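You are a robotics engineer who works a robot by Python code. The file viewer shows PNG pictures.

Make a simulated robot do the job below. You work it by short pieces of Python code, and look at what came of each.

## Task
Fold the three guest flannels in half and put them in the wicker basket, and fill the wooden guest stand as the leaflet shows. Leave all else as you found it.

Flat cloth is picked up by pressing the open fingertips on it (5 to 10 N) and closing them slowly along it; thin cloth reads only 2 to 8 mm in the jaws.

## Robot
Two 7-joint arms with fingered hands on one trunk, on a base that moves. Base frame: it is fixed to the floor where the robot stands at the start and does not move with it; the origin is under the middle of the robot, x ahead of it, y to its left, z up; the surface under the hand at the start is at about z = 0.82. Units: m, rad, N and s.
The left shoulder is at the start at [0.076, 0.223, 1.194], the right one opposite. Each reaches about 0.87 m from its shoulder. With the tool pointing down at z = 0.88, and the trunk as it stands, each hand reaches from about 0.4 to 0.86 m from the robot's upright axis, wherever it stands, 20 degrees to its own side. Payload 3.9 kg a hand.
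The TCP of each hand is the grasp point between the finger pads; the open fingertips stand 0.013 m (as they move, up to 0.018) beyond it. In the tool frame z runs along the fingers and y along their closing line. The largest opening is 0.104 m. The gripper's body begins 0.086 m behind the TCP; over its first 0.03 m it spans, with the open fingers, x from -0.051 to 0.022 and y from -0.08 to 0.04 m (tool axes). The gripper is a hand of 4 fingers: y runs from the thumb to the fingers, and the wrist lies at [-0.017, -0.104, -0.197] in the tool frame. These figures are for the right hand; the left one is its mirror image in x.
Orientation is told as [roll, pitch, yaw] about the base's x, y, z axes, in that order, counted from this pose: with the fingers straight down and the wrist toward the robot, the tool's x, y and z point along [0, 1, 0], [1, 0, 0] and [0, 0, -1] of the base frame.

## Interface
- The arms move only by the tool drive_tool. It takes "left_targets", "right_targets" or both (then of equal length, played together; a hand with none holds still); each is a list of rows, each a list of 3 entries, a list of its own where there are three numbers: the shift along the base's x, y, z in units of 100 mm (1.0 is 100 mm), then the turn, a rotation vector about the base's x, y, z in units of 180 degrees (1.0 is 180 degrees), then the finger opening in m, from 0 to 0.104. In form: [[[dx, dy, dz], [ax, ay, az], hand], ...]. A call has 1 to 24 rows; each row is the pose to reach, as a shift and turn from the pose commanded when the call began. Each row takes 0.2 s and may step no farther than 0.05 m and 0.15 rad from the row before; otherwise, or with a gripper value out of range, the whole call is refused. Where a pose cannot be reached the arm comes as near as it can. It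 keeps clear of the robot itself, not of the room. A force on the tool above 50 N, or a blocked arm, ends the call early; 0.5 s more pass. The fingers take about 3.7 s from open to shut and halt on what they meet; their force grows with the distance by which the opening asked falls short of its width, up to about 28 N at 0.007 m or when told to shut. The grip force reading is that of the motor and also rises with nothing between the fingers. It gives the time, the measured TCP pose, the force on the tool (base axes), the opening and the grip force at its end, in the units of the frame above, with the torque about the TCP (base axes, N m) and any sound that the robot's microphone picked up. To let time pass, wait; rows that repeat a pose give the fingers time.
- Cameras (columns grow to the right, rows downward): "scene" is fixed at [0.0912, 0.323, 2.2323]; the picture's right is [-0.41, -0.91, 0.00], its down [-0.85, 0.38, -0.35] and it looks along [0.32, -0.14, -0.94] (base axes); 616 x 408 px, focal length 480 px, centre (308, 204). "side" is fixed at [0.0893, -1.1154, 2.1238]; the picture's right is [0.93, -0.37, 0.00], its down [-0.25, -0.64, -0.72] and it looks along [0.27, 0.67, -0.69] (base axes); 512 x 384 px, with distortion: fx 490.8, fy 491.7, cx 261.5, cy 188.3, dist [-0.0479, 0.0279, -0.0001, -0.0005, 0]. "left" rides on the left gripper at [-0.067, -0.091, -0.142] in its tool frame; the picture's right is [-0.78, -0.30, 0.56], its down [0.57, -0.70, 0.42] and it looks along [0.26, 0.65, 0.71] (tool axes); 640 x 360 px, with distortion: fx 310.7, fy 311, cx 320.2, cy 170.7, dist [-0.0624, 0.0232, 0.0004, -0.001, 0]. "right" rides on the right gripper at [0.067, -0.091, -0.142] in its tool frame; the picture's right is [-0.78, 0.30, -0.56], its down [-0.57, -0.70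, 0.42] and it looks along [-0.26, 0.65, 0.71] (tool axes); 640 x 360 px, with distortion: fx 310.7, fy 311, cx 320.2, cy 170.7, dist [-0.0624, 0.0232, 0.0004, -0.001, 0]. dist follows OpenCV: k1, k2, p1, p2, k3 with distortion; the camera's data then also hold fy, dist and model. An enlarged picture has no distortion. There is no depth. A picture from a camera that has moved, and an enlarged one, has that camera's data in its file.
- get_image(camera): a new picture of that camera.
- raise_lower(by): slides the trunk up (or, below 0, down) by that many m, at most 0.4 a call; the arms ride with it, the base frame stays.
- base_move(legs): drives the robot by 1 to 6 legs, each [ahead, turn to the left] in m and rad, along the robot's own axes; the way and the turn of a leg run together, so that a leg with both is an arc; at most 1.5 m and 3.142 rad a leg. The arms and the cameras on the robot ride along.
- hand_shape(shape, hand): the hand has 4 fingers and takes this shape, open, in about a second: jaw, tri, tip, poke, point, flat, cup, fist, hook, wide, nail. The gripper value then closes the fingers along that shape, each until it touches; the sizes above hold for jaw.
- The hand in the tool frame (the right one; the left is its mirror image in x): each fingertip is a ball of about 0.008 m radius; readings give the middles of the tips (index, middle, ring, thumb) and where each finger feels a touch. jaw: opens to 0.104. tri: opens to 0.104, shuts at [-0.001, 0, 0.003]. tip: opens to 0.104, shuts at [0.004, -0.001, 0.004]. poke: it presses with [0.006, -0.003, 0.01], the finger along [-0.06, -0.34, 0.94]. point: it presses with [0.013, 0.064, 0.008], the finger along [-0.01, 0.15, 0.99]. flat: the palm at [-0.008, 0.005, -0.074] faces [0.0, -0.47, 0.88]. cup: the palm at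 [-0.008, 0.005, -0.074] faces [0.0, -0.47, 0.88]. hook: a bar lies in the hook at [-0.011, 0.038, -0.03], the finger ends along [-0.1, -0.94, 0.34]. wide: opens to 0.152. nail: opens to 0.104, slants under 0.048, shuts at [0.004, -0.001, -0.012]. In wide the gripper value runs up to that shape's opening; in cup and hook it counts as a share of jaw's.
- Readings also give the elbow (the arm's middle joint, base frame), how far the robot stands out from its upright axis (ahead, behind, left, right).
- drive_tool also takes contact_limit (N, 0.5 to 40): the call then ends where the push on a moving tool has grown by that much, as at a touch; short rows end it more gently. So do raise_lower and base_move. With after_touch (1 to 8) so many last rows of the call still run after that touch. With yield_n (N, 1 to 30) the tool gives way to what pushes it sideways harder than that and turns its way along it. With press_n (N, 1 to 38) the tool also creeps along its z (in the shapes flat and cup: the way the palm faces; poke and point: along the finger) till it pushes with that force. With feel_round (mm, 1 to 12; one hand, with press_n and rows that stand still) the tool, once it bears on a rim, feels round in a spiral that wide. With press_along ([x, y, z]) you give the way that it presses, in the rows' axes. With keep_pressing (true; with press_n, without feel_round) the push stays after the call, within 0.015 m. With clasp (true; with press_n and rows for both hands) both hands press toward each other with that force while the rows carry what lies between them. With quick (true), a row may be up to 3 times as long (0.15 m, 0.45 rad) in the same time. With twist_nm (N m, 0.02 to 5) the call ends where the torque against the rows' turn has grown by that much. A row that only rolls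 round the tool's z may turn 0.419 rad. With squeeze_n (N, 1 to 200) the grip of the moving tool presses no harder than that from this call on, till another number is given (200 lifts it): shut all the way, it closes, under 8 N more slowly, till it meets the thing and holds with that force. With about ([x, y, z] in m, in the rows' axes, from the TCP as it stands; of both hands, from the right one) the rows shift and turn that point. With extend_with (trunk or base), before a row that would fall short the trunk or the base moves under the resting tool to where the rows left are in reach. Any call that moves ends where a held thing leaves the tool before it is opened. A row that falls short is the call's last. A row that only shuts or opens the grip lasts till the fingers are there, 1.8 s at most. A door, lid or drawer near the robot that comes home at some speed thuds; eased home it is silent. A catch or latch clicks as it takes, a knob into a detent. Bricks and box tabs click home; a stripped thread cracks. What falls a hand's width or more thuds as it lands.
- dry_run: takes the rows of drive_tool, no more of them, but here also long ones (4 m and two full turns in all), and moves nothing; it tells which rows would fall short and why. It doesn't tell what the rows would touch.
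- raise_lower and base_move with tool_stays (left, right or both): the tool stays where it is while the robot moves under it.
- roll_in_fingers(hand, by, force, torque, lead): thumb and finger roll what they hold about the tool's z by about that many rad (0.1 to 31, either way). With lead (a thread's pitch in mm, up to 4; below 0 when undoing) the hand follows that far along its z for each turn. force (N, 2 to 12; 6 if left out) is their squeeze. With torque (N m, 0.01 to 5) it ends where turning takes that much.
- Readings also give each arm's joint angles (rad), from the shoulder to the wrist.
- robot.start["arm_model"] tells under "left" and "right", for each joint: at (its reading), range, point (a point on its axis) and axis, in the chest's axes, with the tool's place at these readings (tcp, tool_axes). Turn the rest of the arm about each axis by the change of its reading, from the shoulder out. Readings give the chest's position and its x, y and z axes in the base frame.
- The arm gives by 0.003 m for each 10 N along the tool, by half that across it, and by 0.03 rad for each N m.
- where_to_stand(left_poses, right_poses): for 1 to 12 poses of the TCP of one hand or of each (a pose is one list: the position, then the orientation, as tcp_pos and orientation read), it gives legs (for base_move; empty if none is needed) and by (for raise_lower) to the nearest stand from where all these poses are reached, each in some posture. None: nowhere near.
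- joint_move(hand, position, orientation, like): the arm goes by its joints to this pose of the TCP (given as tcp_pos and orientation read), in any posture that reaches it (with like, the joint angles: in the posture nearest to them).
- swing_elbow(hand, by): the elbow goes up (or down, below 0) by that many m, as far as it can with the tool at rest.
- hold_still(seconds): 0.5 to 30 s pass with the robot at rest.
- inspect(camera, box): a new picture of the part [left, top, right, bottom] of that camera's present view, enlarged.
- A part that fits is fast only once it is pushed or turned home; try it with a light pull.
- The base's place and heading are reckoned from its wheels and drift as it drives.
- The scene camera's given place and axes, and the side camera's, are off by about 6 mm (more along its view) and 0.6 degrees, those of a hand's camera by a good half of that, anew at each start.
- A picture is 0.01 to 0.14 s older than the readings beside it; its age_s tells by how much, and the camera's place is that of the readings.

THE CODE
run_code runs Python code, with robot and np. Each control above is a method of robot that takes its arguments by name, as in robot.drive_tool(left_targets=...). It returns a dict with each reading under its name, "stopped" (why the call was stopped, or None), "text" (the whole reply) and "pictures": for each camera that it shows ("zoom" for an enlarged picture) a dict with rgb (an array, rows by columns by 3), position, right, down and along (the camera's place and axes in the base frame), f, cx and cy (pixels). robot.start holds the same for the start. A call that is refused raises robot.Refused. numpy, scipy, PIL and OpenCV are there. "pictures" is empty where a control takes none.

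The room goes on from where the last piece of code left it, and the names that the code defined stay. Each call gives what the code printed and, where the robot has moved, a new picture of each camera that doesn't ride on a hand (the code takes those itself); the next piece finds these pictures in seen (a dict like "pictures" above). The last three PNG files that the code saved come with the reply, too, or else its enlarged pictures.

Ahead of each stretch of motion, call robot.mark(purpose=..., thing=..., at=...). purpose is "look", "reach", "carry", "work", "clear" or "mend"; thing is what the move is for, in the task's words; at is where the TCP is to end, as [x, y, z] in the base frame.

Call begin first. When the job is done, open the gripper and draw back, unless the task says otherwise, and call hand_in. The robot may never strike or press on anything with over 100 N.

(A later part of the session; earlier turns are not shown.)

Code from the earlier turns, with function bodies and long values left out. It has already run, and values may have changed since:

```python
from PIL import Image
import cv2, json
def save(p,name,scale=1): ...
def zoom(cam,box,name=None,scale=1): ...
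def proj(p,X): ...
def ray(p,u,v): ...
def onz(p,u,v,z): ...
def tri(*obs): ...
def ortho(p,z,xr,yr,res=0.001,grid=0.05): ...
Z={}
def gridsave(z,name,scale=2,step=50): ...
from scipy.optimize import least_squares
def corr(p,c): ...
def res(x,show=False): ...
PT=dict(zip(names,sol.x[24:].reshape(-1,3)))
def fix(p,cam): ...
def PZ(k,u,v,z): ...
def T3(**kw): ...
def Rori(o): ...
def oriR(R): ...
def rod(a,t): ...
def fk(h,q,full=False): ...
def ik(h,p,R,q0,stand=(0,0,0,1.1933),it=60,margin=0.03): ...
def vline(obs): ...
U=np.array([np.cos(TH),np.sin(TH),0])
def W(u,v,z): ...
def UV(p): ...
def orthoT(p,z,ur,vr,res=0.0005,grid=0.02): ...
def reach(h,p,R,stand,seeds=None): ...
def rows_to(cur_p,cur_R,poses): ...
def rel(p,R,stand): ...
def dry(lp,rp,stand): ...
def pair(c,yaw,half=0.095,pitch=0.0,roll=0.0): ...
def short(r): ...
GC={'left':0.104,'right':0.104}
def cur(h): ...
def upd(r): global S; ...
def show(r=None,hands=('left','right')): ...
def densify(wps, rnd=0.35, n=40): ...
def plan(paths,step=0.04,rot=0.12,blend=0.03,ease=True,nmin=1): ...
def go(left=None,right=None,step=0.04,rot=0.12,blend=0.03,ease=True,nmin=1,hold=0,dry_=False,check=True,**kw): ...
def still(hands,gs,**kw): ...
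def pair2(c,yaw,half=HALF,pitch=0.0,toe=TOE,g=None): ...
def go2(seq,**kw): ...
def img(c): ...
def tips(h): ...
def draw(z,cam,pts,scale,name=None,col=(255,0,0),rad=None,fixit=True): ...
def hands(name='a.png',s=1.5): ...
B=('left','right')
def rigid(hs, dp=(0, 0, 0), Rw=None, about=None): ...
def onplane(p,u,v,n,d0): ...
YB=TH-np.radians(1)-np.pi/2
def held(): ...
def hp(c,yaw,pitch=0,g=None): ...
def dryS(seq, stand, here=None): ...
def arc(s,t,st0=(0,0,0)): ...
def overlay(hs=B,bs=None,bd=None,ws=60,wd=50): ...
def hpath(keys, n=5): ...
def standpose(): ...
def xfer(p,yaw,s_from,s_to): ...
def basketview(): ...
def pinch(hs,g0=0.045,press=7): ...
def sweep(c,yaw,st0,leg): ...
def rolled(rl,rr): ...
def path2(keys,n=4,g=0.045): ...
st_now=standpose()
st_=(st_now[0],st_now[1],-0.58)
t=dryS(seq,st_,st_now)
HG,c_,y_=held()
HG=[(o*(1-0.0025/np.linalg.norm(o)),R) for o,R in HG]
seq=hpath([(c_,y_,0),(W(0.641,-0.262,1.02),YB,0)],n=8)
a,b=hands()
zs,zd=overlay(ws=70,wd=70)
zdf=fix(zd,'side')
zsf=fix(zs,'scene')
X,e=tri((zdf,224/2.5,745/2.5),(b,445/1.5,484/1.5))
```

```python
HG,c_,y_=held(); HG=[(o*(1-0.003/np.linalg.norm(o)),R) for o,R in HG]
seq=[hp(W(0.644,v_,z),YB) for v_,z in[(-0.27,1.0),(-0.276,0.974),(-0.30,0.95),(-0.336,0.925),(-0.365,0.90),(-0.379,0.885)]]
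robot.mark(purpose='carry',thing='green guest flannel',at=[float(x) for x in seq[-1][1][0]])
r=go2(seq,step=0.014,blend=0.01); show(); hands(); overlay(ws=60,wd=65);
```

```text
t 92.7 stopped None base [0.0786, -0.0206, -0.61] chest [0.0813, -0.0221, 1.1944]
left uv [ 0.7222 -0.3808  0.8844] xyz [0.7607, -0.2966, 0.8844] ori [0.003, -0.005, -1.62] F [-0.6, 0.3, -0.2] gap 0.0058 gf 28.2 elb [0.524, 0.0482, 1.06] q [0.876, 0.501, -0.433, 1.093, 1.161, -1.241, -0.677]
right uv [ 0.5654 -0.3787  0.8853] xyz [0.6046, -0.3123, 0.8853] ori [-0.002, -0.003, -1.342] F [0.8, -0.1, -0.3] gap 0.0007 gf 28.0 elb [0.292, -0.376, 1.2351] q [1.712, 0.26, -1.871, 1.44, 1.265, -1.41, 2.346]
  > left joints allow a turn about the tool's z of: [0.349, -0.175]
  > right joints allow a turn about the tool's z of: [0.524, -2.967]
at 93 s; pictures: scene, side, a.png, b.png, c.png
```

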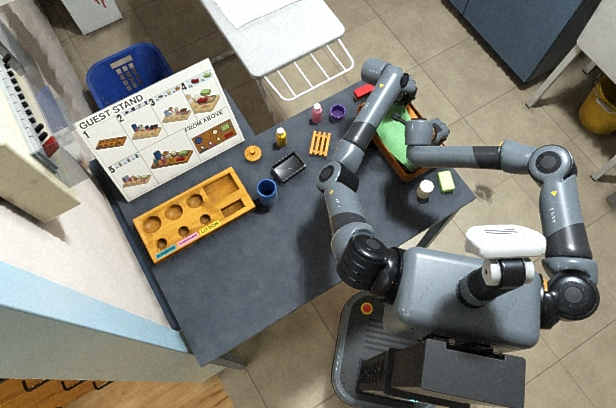

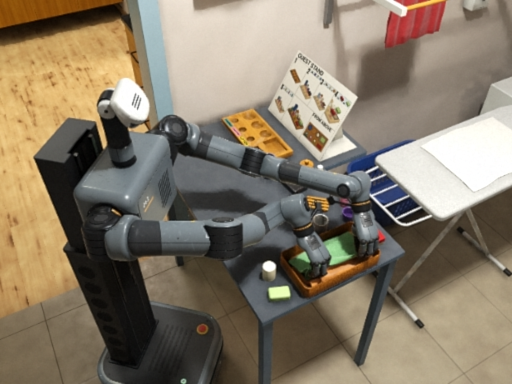

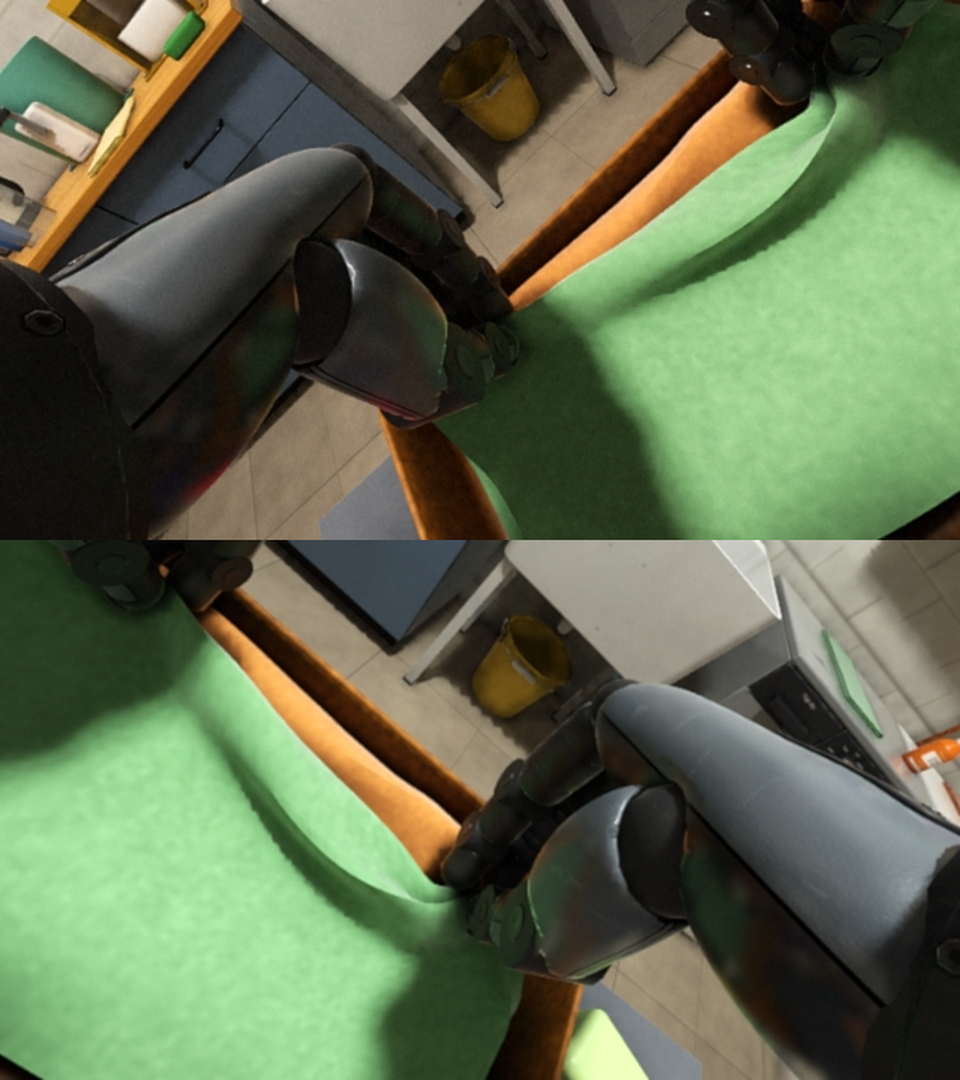

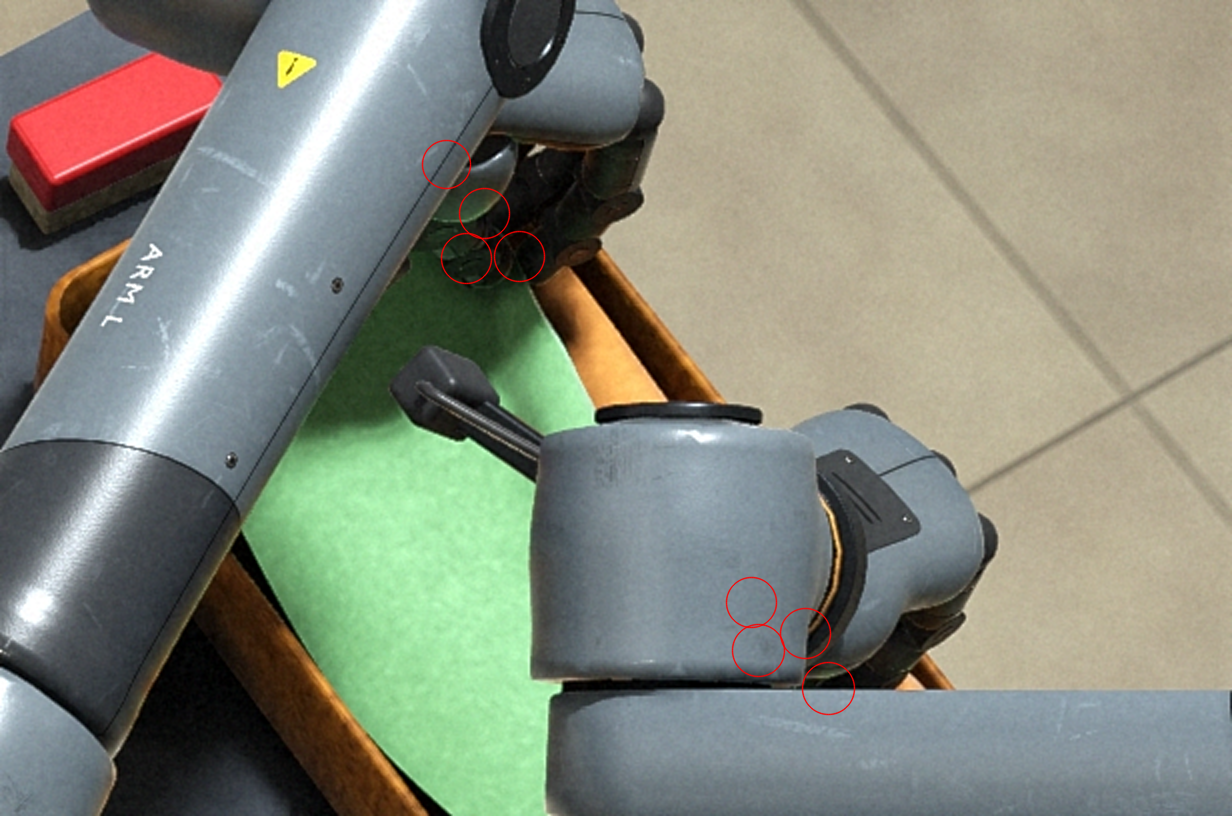

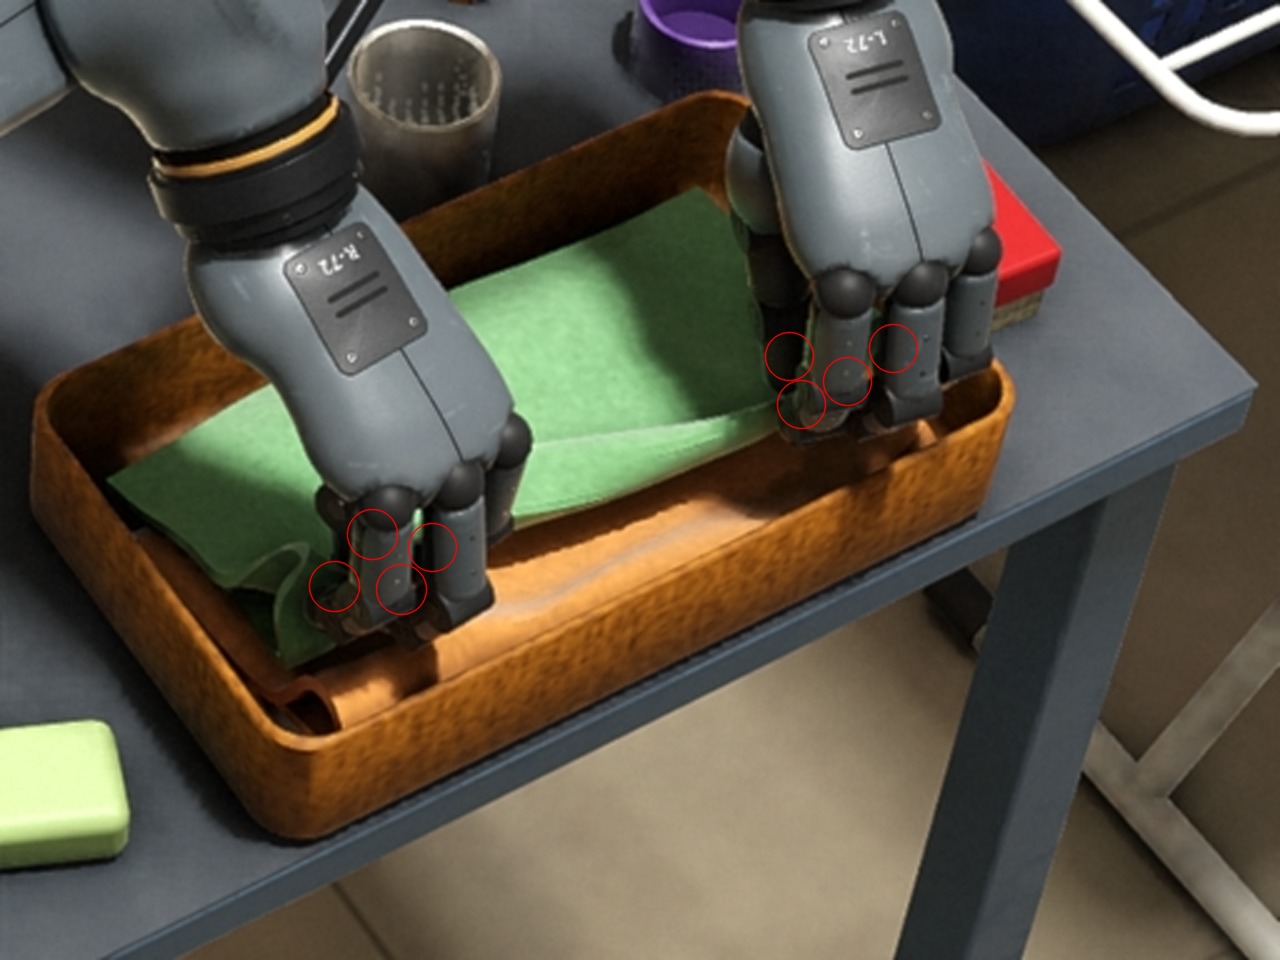

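```python
HG,c_,y_=held(); c0=UV(c_)
rel_seq=[hp(W(c0[0],c0[1]+dv,c0[2]+dz),YB,0,g) for dv,dz,g in[(-0.004,0.001,0),(-0.008,0.002,0.012),(-0.013,0.003,0.024),(-0.019,0.005,0.03),(-0.024,0.012,0.03),(-0.024,0.03,0.03)]]
robot.mark(purpose='clear',thing='green guest flannel',at=[float(x) for x in rel_seq[-1][1][0]])
r=upd(robot.drive_tool(**{h+'_targets':rows_to(*cur(h),[a[i] for a in rel_seq]) for i,h in enumerate(B)})); GC.update(left=0.03,right=0.03); show()
hands(); zoom('side',[270,212,390,305],'c.png',2.5);
```

```text
t 95.2 stopped None base [0.0786, -0.0206, -0.61] chest [0.0813, -0.0223, 1.1947]
left uv [ 0.7224 -0.406   0.9136] xyz [0.7637, -0.3216, 0.9136] ori [0.001, -0.004, -1.628] F [0.4, 0.1, -0.3] gap 0.0279 gf 0.0 elb [0.529, 0.0231, 1.082] q [0.979, 0.464, -0.443, 1.004, 1.168, -1.264, -0.674]
right uv [ 0.5642 -0.4027  0.9161] xyz [0.6062, -0.3362, 0.9161] ori [0.0, -0.003, -1.344] F [0.3, 0.2, 0.0] gap 0.0296 gf 0.0 elb [0.283, -0.3899, 1.2559] q [1.758, 0.337, -1.859, 1.478, 1.295, -1.408, 2.295]
  > left joints allow a turn about the tool's z of: [0.349, -0.175]
  > right joints allow a turn about the tool's z of: [0.524, -1.571]
at 95 s; pictures: scene, side, a.png, c.png
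```

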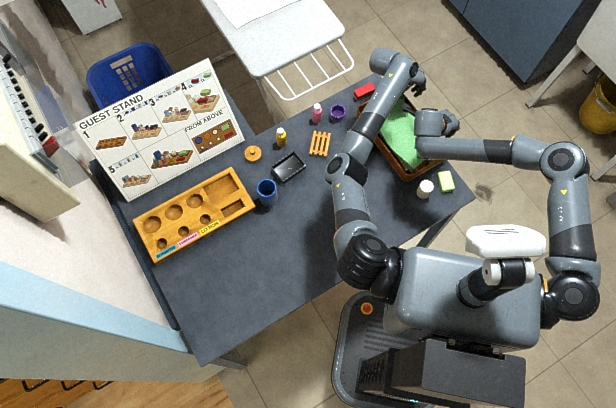

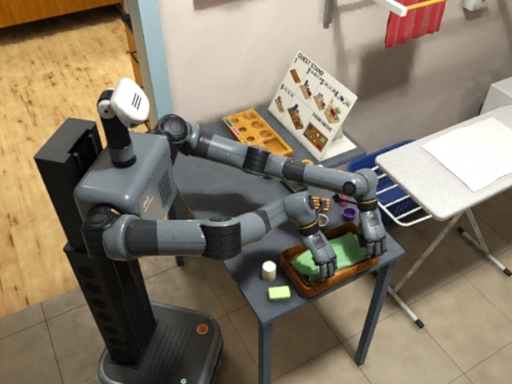

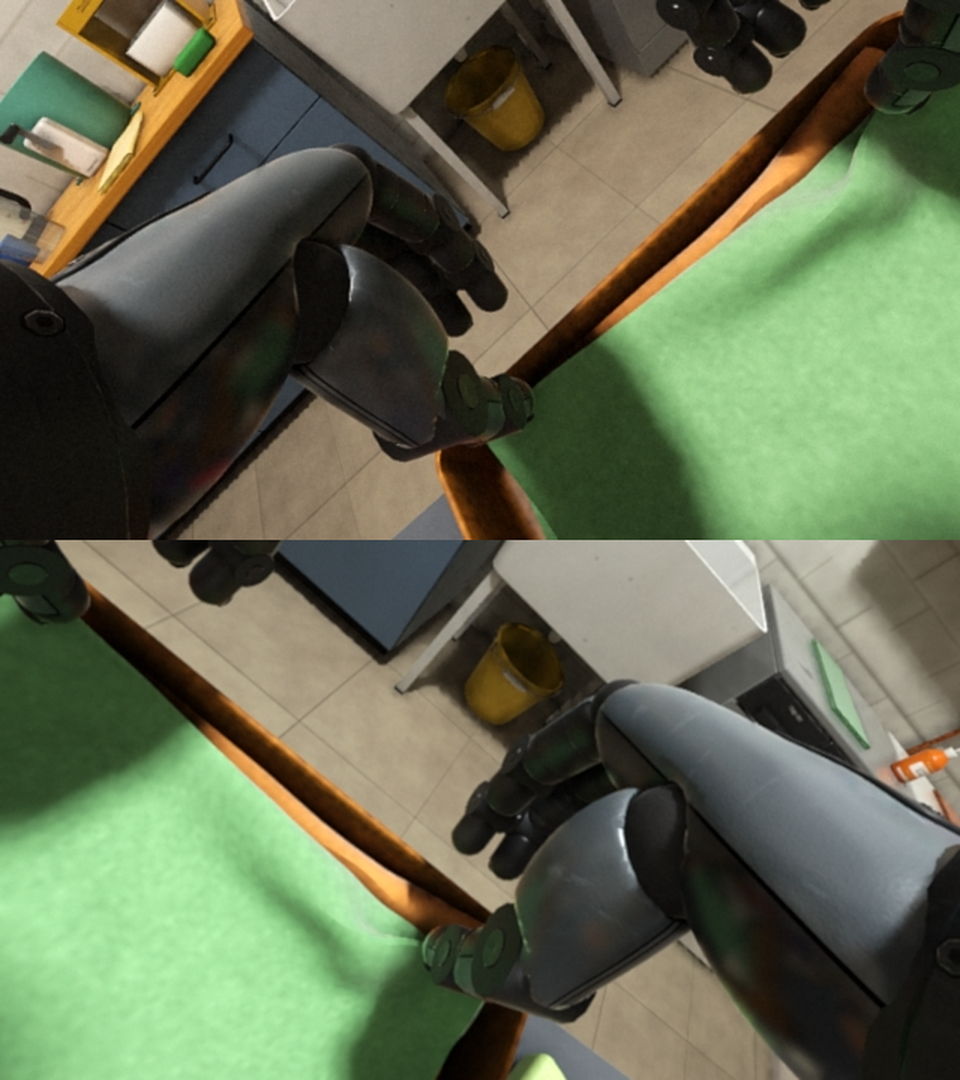

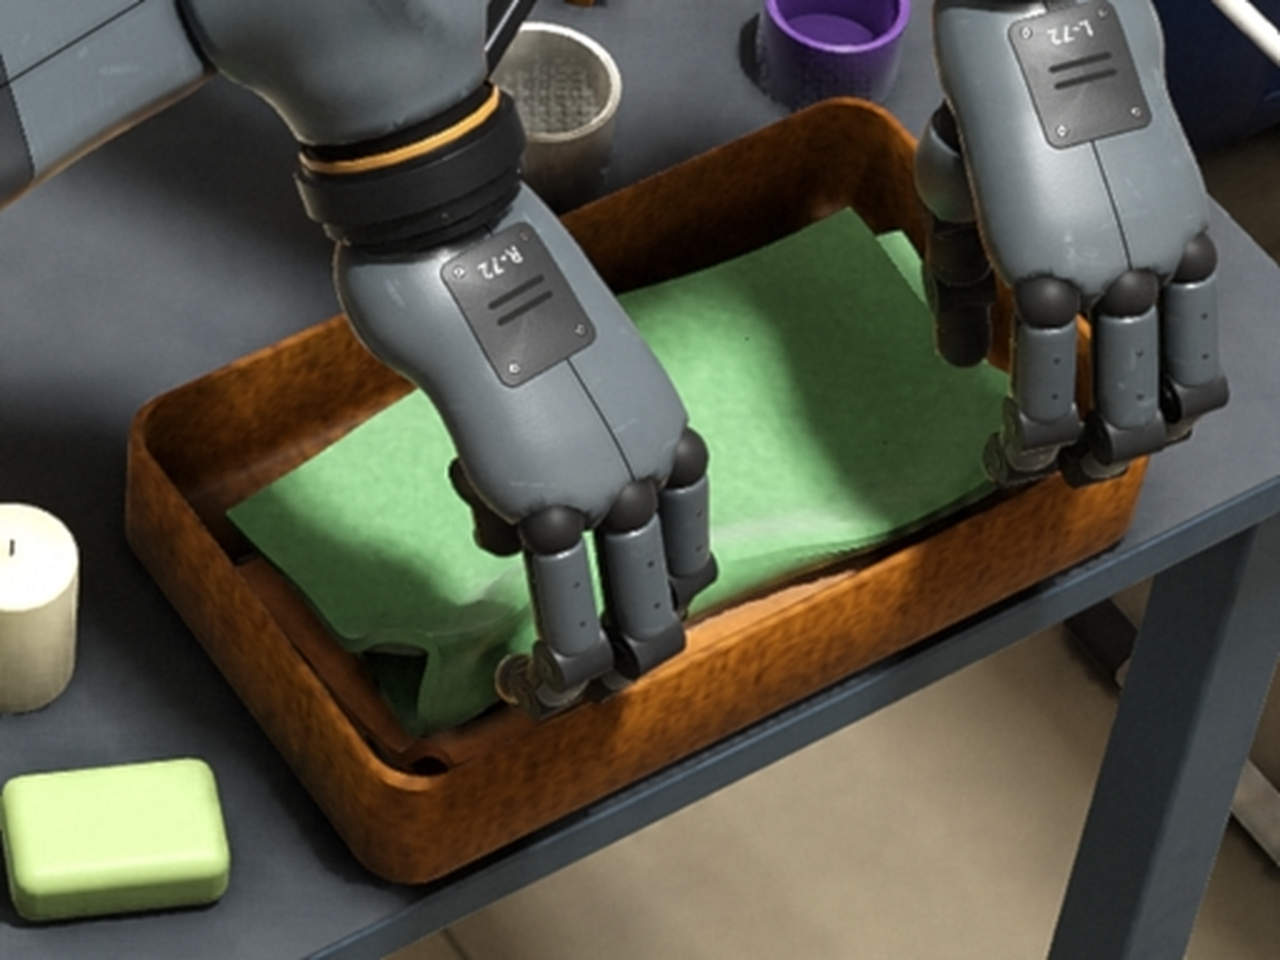

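```python
zd=fix(zoom('side',[270,212,390,305]),'side')
for uu in (0.515,0.525):
    print([UV(onplane(zd,p[0]/2.5,p[1]/2.5,U,uu)).tolist() for p in [(228,513),(345,645),(385,642),(428,650),(417,735),(430,757)]])
zoom('side',[280,250,340,295],'b.png',2); zoom('left',[440,0,640,200],'a.png',2); zoom('scene',[385,130,455,185],'c.png',2);
```

```text
[[0.515, -0.2955, 0.846], [0.515, -0.3645, 0.8593], [0.515, -0.3845, 0.8849], [0.515, -0.4058, 0.9066], [0.515, -0.4052, 0.8632], [0.515, -0.4127, 0.8614]]
[[0.525, -0.2806, 0.8228], [0.525, -0.3508, 0.8364], [0.525, -0.3712, 0.8624], [0.525, -0.3928, 0.8845], [0.525, -0.3922, 0.8403], [0.525, -0.3999, 0.8385]]
at 95 s; pictures: b.png, a.png, c.png
```

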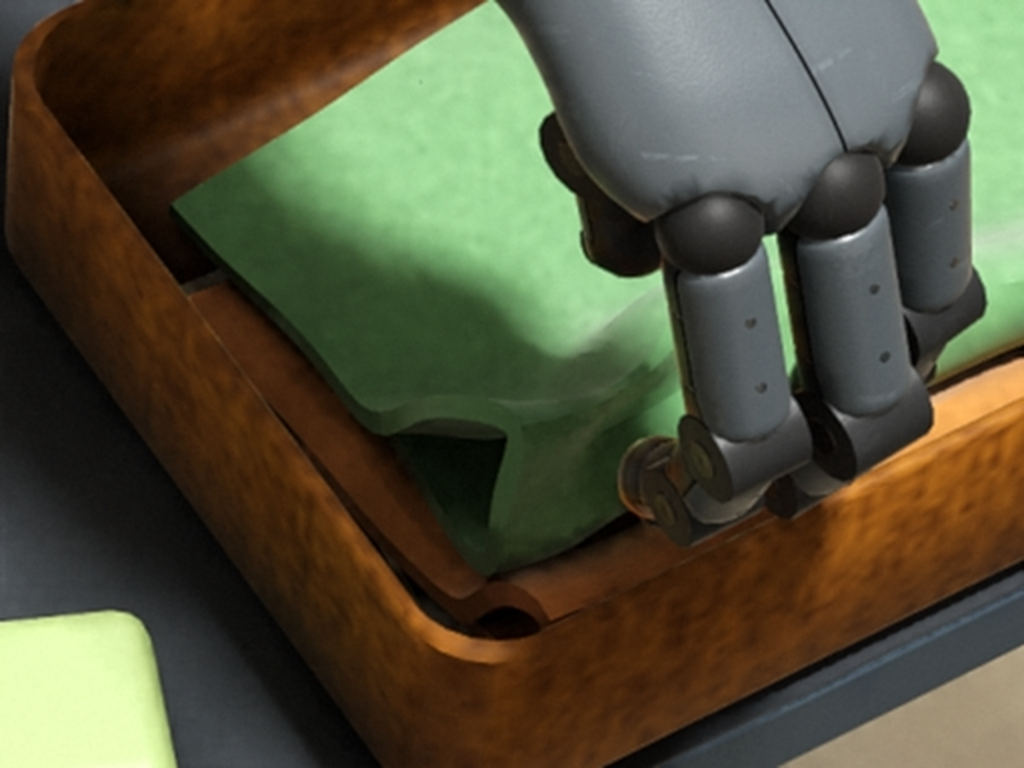

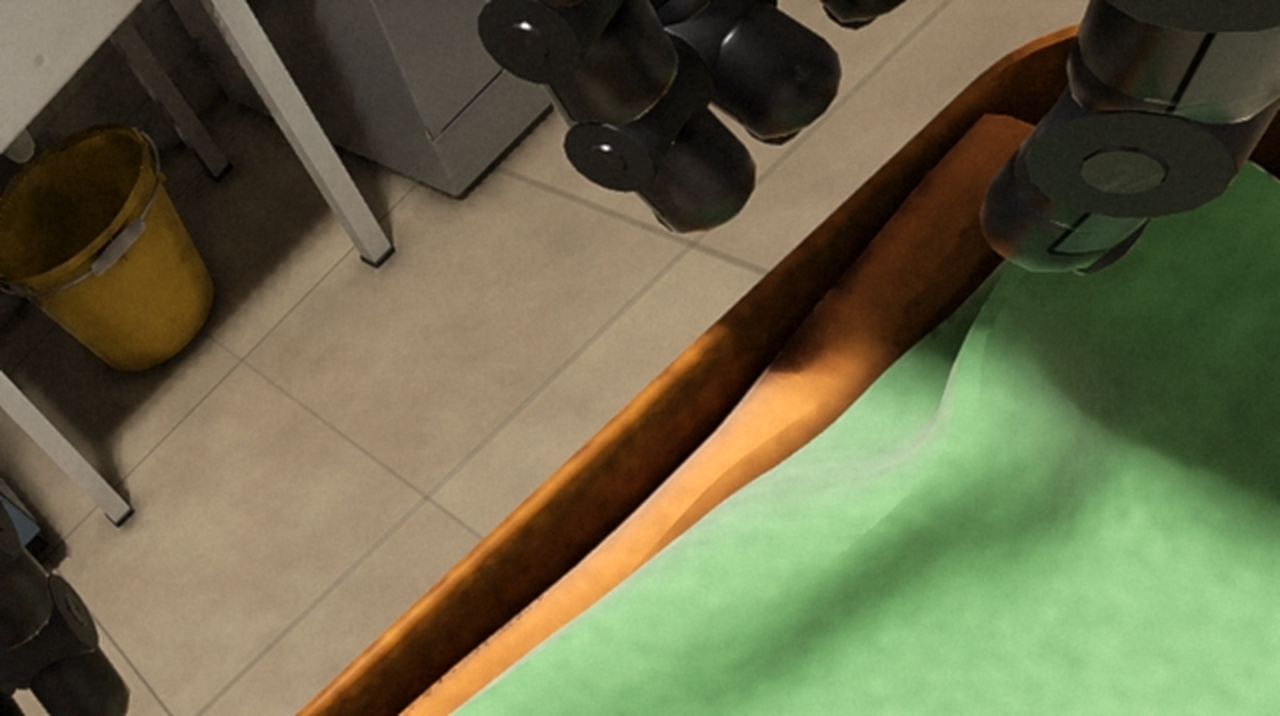

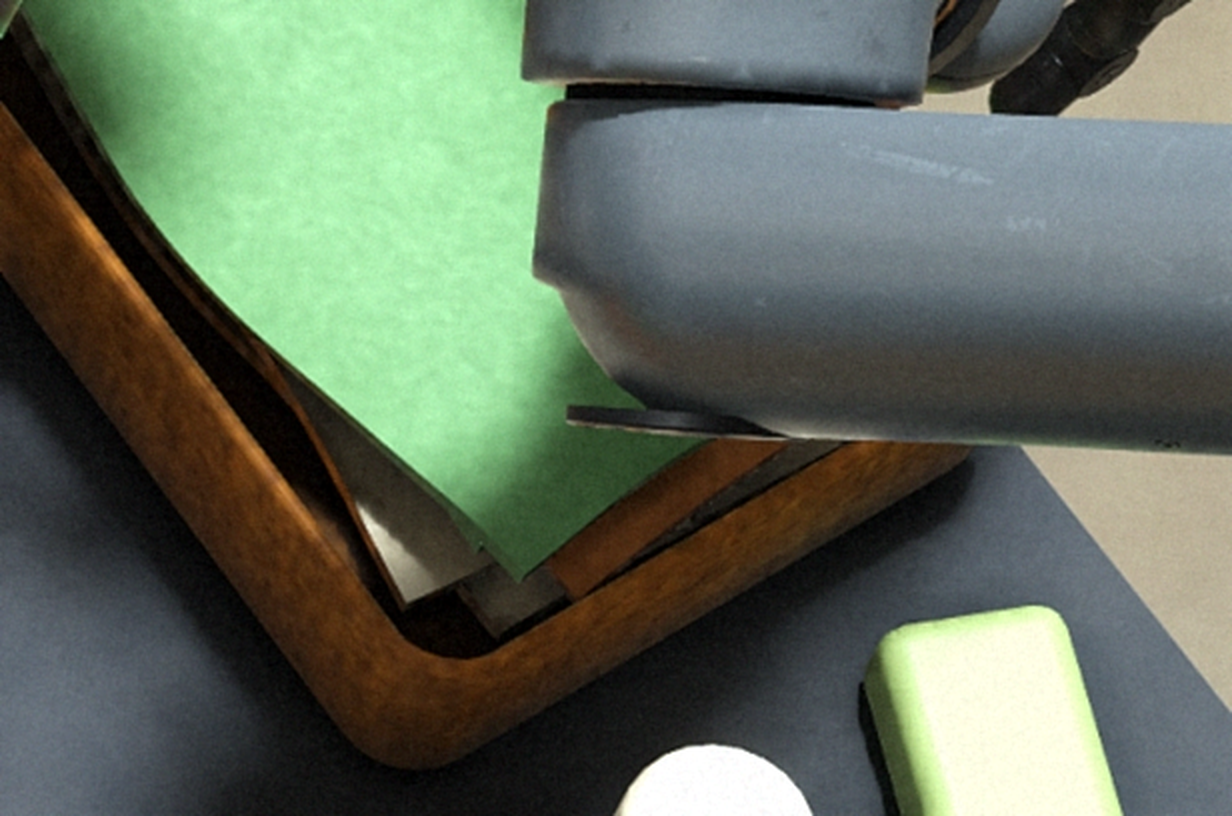

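```python
pr,Rr=cur('right'); pl,Rl=cur('left')
rp=[(W(0.558,-0.358,0.912),Rr,0.03),(W(0.556,-0.354,0.89),Rr),(W(0.556,-0.366,0.874),Rr),(W(0.556,-0.371,0.869),Rr),(W(0.556,-0.369,0.93),Rr)]
lp=[(pl+W(0,0.012*i,0.012*i),Rl) for i in range(1,6)]
robot.mark(purpose='work',thing='green guest flannel',at=[float(x) for x in rp[3][0]])
r=go(lp[:4],rp[:4],step=0.012,blend=0.005); show(hands=['right']); zoom('side',[280,250,340,295],'a.png',2)
robot.mark(purpose='clear',thing='green guest flannel',at=[float(x) for x in rp[4][0]])
r=go(lp[4:],rp[4:],step=0.025); show(hands=['right']); zoom('side',[280,250,340,295],'b.png',2); hands('c.png');
```

```text
t 97.9 stopped None base [0.0786, -0.0206, -0.61] chest [0.081, -0.0221, 1.195]
right uv [ 0.5556 -0.3704  0.8697] xyz [0.594, -0.3051, 0.8697] ori [0.0, -0.005, -1.344] F [0.1, 1.2, 1.3] gap 0.0303 gf 0.1 elb [0.2931, -0.3751, 1.232] q [1.702, 0.25, -1.897, 1.47, 1.253, -1.398, 2.395]
  > left joints allow a turn about the tool's z of: [0.524, -0.873]
  > right joints allow a turn about the tool's z of: [0.873, -2.967]
t 99.0 stopped None base [0.0786, -0.0206, -0.61] chest [0.0812, -0.0224, 1.195]
right uv [ 0.5562 -0.3693  0.9293] xyz [0.5944, -0.304, 0.9293] ori [-0.002, -0.003, -1.344] F [0.0, 0.0, -0.1] gap 0.0309 gf 0.1 elb [0.284, -0.386, 1.2629] q [1.778, 0.328, -1.812, 1.548, 1.306, -1.477, 2.351]
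  > left joints allow a turn about the tool's z of: [0.698, -0.698]
  > right joints allow a turn about the tool's z of: [1.047, -1.571]
at 99 s; pictures: scene, side, a.png, b.png, c.png
```

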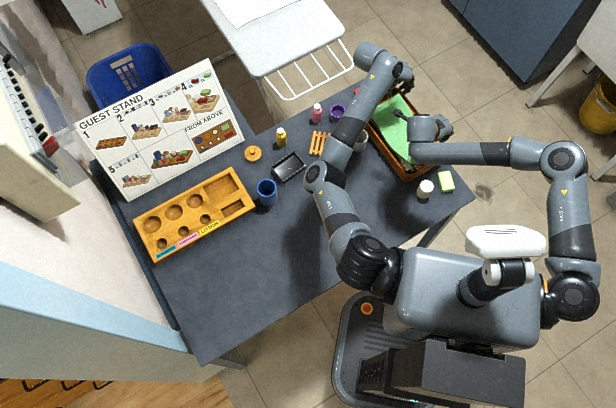

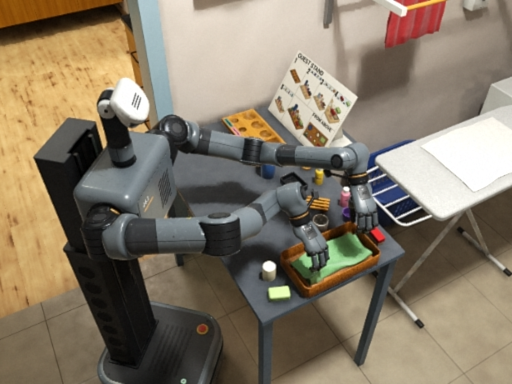

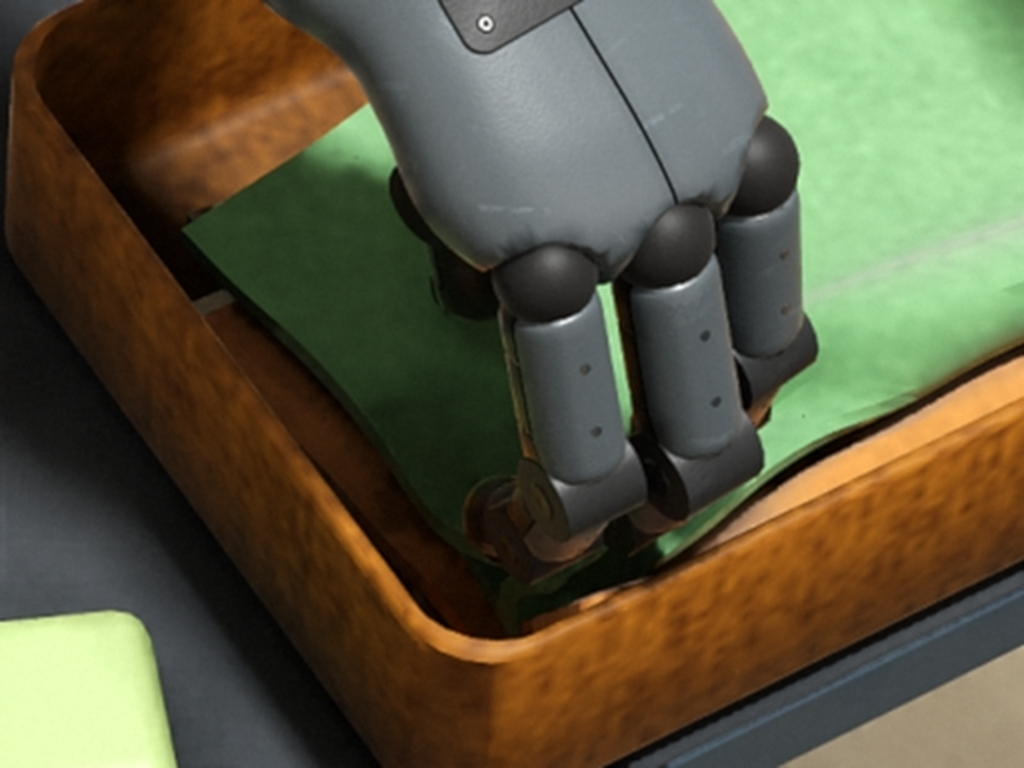

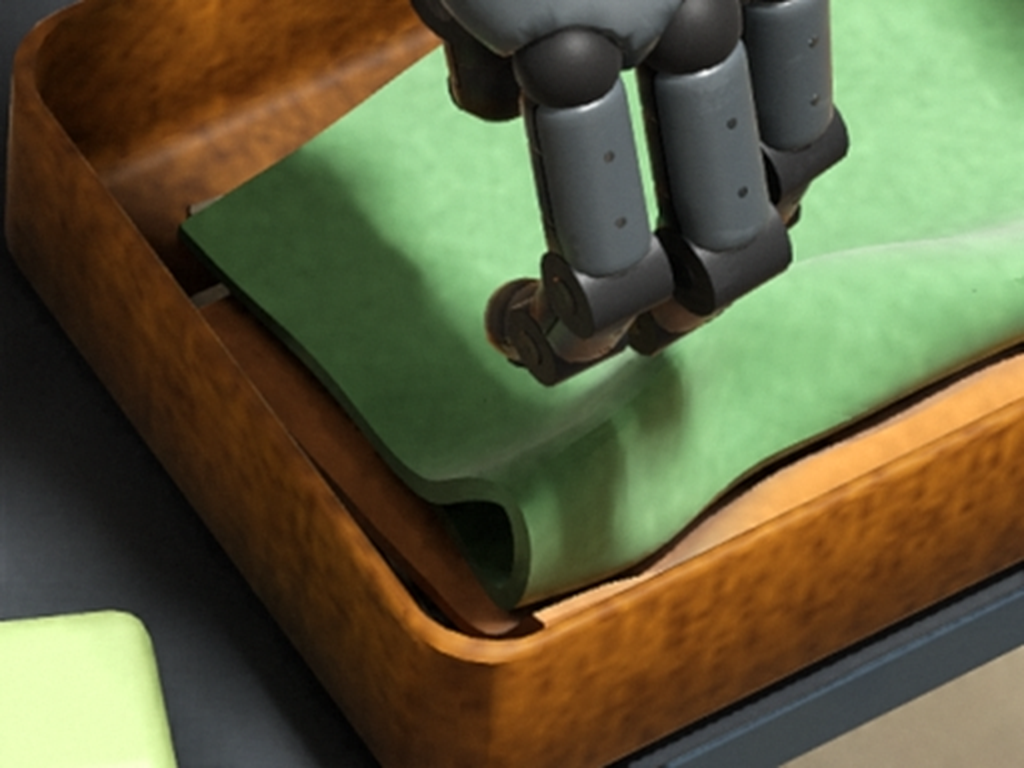

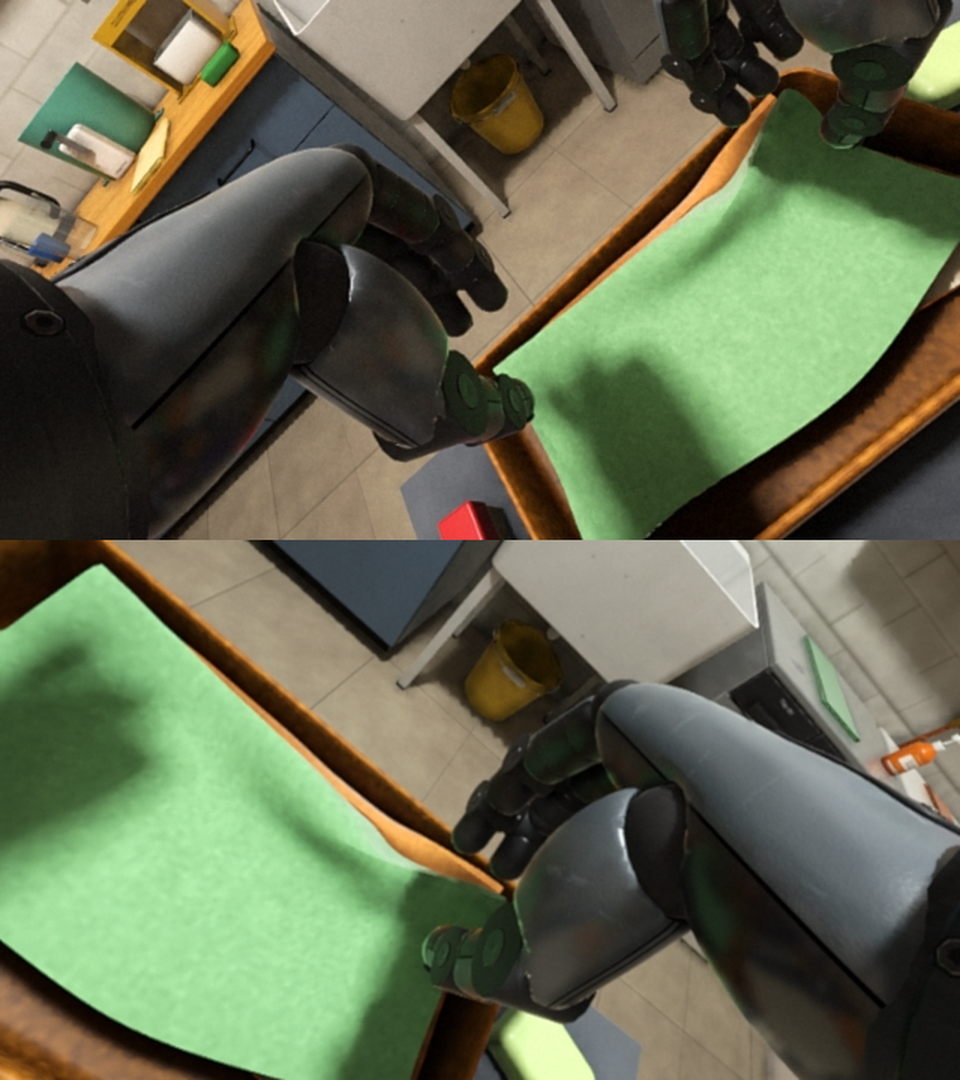

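```python
ZT=0.8435
za=zoom('scene',[128,185,218,270]); zb=zoom('scene',[180,160,270,240])
A=orthoT(fix(za,'scene'),ZT,(0.64,0.82),(0.29,0.55),0.00025,0.02); Bm=orthoT(fix(zb,'scene'),ZT,(0.64,0.82),(0.17,0.40),0.00025,0.02)
Image.fromarray(A).save('a.png'); Image.fromarray(Bm).save('b.png')
Image.fromarray(orthoT(fix(Z['d2'],'side'),ZT,(0.64,0.82),(0.17,0.55),0.0003,0.02)).save('c.png')
def edgefit(p,model,x0,iters=4,half=0.0025,step=0.00015,sign=0,chan=None,show_=None):
    # model(x)-> (points Nx3, normals Nx3); finds strongest edge along the normals and refits x
    im=cv2.GaussianBlur(p['rgb'].astype(np.float32),(0,0),0.9); x=np.array(x0,float)
    for it in range(iters):
        Pp,Nn=model(x); ts=np.arange(-half,half+1e-9,step); X=Pp[:,None]+ts[None,:,None]*Nn[:,None]
        uv=proj(p,X.reshape(-1,3)).reshape(len(Pp),len(ts),2)-0.5
        sm=cv2.remap(im,uv[...,0].astype(np.float32),uv[...,1].astype(np.float32),cv2.INTER_LINEAR)
        g=np.linalg.norm(np.gradient(sm,axis=1),axis=2) if chan is None else sign*np.gradient(sm@np.array(chan,np.float32),axis=1)
        k=g[:,1:-1].argmax(1)+1; w=g[np.arange(len(k)),k]; E=Pp+ts[k][:,None]*Nn; wt=np.clip(w/np.percentile(w,70),0,1)
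        def rs(y):
            P2,N2=model(y); return ((E-P2)*N2).sum(1)*wt
        sol=least_squares(rs,x,loss='cauchy',f_scale=0.0003,x_scale=0.001); x=sol.x; half=max(half*0.7,0.0012)
    return x,np.median(np.abs(rs(x)))
def circ(z,a0=0,a1=2*np.pi,n=120,r=None):
    an=np.linspace(a0,a1,n,endpoint=False); N=np.stack([np.cos(an),np.sin(an),0*an],1)
    return lambda x:(np.array([x[0],x[1],z])+(x[2] if r is None else r)*N,N)
def rect(z,n=30,m=0.8,size=None):
    def f(x):
        a=np.array([np.cos(x[2]),np.sin(x[2]),0]); b=np.array([-a[1],a[0],0]); c=np.array([x[0],x[1],z]); t=np.linspace(-m,m,n)[:,None]
        hu,hv=(x[3]/2,x[4]/2) if size is None else (size[0]/2,size[1]/2)
        return np.vstack([c+hu*a+t*hv*b,c-hu*a+t*hv*b,c+hv*b+t*hu*a,c-hv*b+t*hu*a]),np.vstack([np.tile(v_,(n,1)) for v_ in(a,-a,b,-b)])
    return f
HOLE={}
for n,r0,zz in [('H1',0.029,za),('H2',0.028,za),('H3',0.026,zb),('h1',0.0165,za),('h2',0.0165,za),('h3',0.0165,zb)]:
    x,e=edgefit(fix(zz,'scene'),circ(ZT),[*PT[n][:2],r0]); x2,e2=edgefit(fix(Z['d2'],'side'),circ(ZT),x); HOLE[n]=x
    print(n,x.round(4),round(e,5),'side',x2.round(4),round(e2,5),UV([*x[:2],0]))
for n,x0 in [('P',[0.7345,0.338,0.12,0.069,0.099]),('p',[0.656,0.328,0.12,0.032,0.072])]:
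    x,e=edgefit(fix(zb,'scene'),rect(ZT),x0); HOLE[n]=x; print(n,x.round(4),round(e,5),UV([*x[:2],0]))
```

```text
H1 [0.7085 0.5735 0.0295] 0.00018 side [0.709  0.5737 0.0299] 0.0002 [0.7689 0.4896 0.    ]
H2 [0.7182 0.4996 0.0278] 0.00013 side [0.7187 0.4994 0.0281] 0.00013 [0.7702 0.4151 0.    ]
H3 [0.7275 0.4283 0.0258] 0.00014 side [0.7278 0.4278 0.026 ] 0.00017 [0.7713 0.3432 0.    ]
h1 [0.6377 0.5646 0.017 ] 0.00013 side [0.6378 0.5648 0.017 ] 0.00018 [0.6975 0.4888 0.    ]
h2 [0.6472 0.4919 0.0171] 0.00011 side [0.6471 0.4919 0.017 ] 0.00016 [0.6987 0.4155 0.    ]
h3 [0.6566 0.4192 0.0171] 6e-05 side [0.6566 0.4189 0.017 ] 0.00016 [0.6998 0.3421 0.    ]
P [0.7343 0.3386 0.1278 0.0679 0.098 ] 0.00012 [0.7679 0.2533 0.    ]
p [0.6562 0.3285 0.1285 0.0323 0.072 ] 1e-05 [0.6892 0.2521 0.    ]
at 99 s; pictures: a.png, b.png, c.png
```

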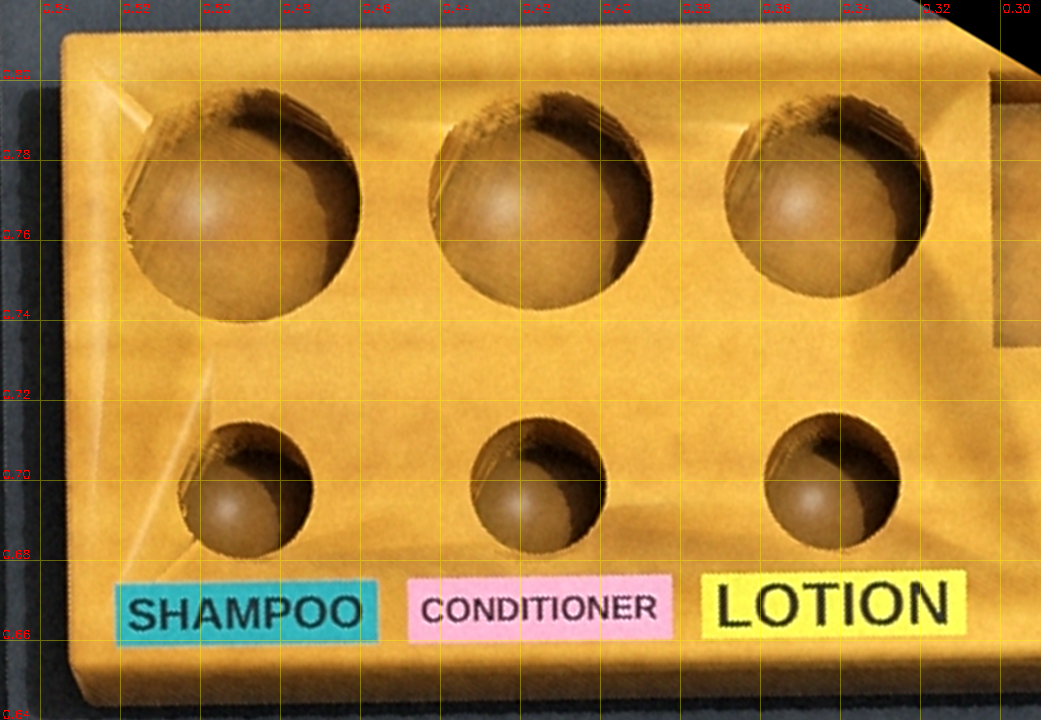

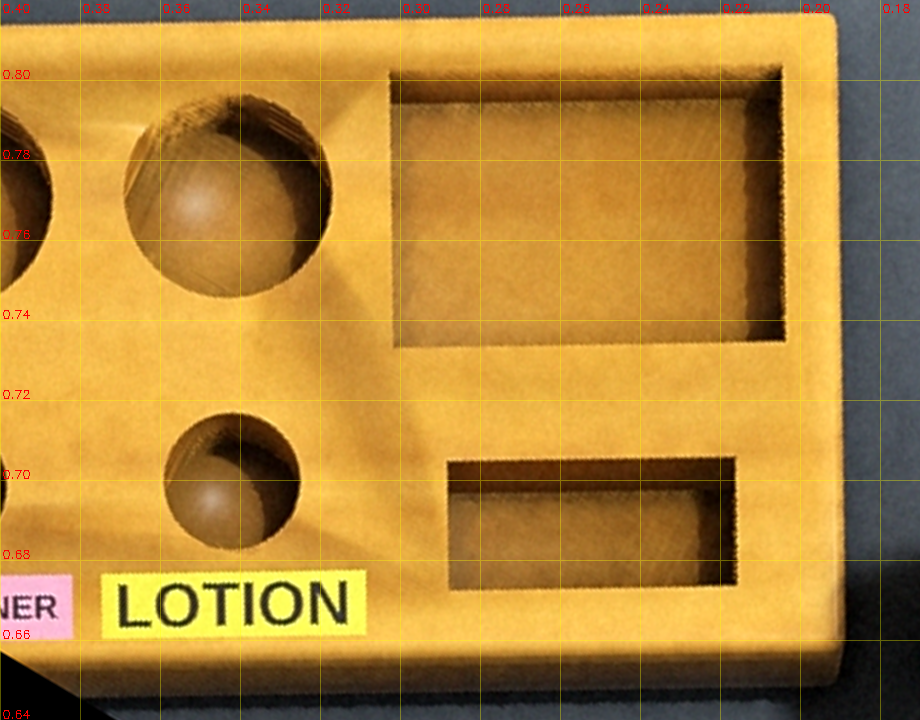

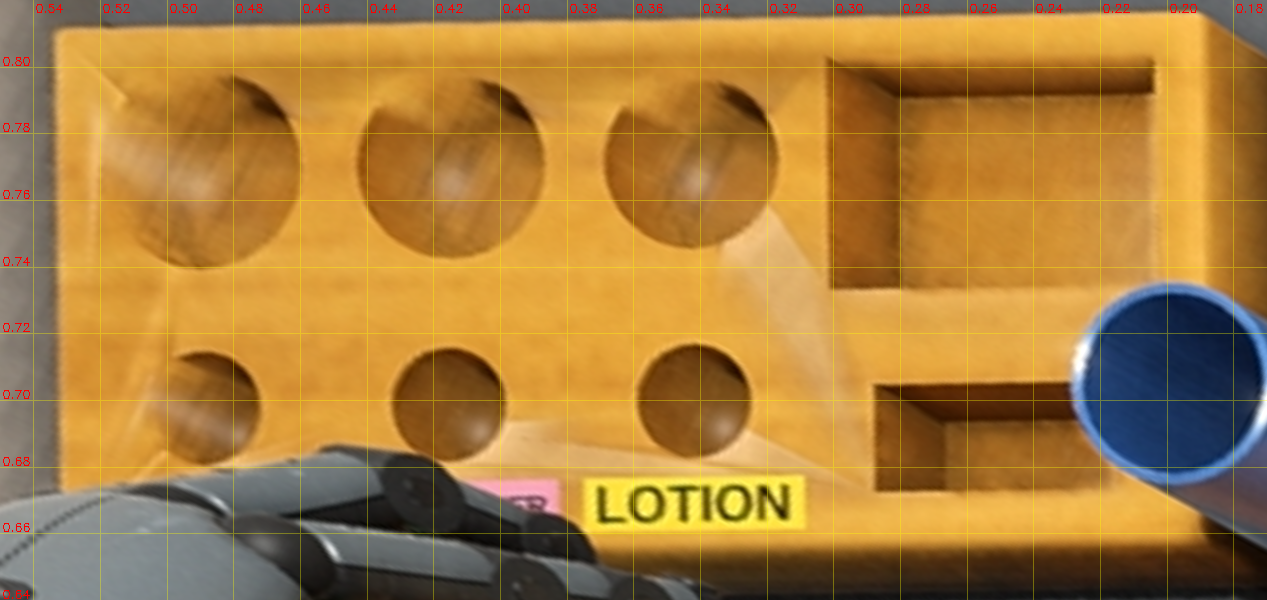

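```python
s1,s2,d1,d3=fix(Z['s1'],'scene'),fix(Z['s2'],'scene'),fix(Z['d1'],'side'),fix(Z['d3'],'side')
def wire(z,cam,curves,scale,name=None,col=(255,0,0),fixit=True,im=None):
    if im is None: im=cv2.resize(z['rgb'].astype(np.uint8),None,fx=scale,fy=scale,interpolation=cv2.INTER_CUBIC)
    q=fix(z,cam) if fixit else z
    for C in curves:
        uv=(proj(q,C)*scale-0.5)*16; cv2.polylines(im,[np.round(uv).astype(np.int32)],True,col,1,cv2.LINE_AA,4)
    if name: Image.fromarray(im).save(name)
    return im
def ring(x,y,z,r): a=np.linspace(0,2*np.pi,60,endpoint=False); return np.stack([x+r*np.cos(a),y+r*np.sin(a),z+0*a],1)
def box(x,y,z,yaw,a,b):
    e1=np.array([np.cos(yaw),np.sin(yaw),0]);e2=np.array([-e1[1],e1[0],0]);c=np.array([x,y,z]); return np.array([c+s*a/2*e1+t*b/2*e2 for s,t in[(1,1),(1,-1),(-1,-1),(-1,1)]])
for n,r0,ps in [('blue',0.028,(s1,d1)),('grey',0.026,(s2,d1)),('purple',0.024,(s2,d1)),('candle',0.019,(fix(Z['s3'],'scene'),d3))]:
    print(n,[edgefit(p,circ(PT[n][2]),[*PT[n][:2],r0],half=0.0015)[0].round(4) for p in ps],PT[n][2].round(4))
print('dish corners',T3(s1=(643,295),d1=(643,415)),T3(s1=(745,410),d1=(507,494)),T3(s1=(560,543),d1=(345,350)),T3(s1=(462,423),d1=(483,284)))
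print('lid',T3(s1=(314,312),d1=(629,203)))
rk=np.array([PT['rack'+c] for c in 'ABCD']); print('rack',rk.mean(0),np.linalg.norm(rk[0]-rk[1]),np.linalg.norm(rk[0]-rk[3]),np.arctan2(*(rk[0]+rk[1]-rk[2]-rk[3])[[1,0]]))
zA=zoom('scene',[262,140,318,195]); zB=zoom('side',[272,165,317,203])
for zz in (0.842,0.845):
    print(zz,edgefit(fix(zA,'scene'),rect(zz),[0.712,0.113,0.25,0.064,0.094],half=0.003)[0].round(4))
```

```text
blue [array([0.6506, 0.2102, 0.0273]), array([0.649 , 0.2123, 0.0275])] 0.903
grey [array([ 0.7063, -0.129 ,  0.0273]), array([ 0.7062, -0.129 ,  0.0272])] 0.8749
purple [array([ 0.8311, -0.1119,  0.0234]), array([ 0.8297, -0.1133,  0.0234])] 0.8504
candle [array([ 0.4677, -0.2423,  0.0204]), array([ 0.4678, -0.2427,  0.0204])] 0.8702
dish corners (array([0.7602, 0.08  , 0.843 ]), array([0.0005, 0.0005])) (array([0.699 , 0.0631, 0.8408]), array([0.0007, 0.0007])) (array([0.6755, 0.1518, 0.8421]), array([0.0004, 0.0004])) (array([0.7378, 0.1668, 0.8415]), array([0.0003, 0.0003]))
lid (array([0.8137, 0.2006, 0.8288]), array([0.0002, 0.0002]))
rack [ 0.75553228 -0.01370851  0.83235933] 0.05611374400604855 0.08492076044210542 -0.5991566852302341
0.842 [0.7118 0.1132 0.2421 0.0702 0.0887]
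0.845 [0.7131 0.1143 0.2409 0.0704 0.0886]
at 99 s; pictures: 291_zoom.png, 292_zoom.png
```

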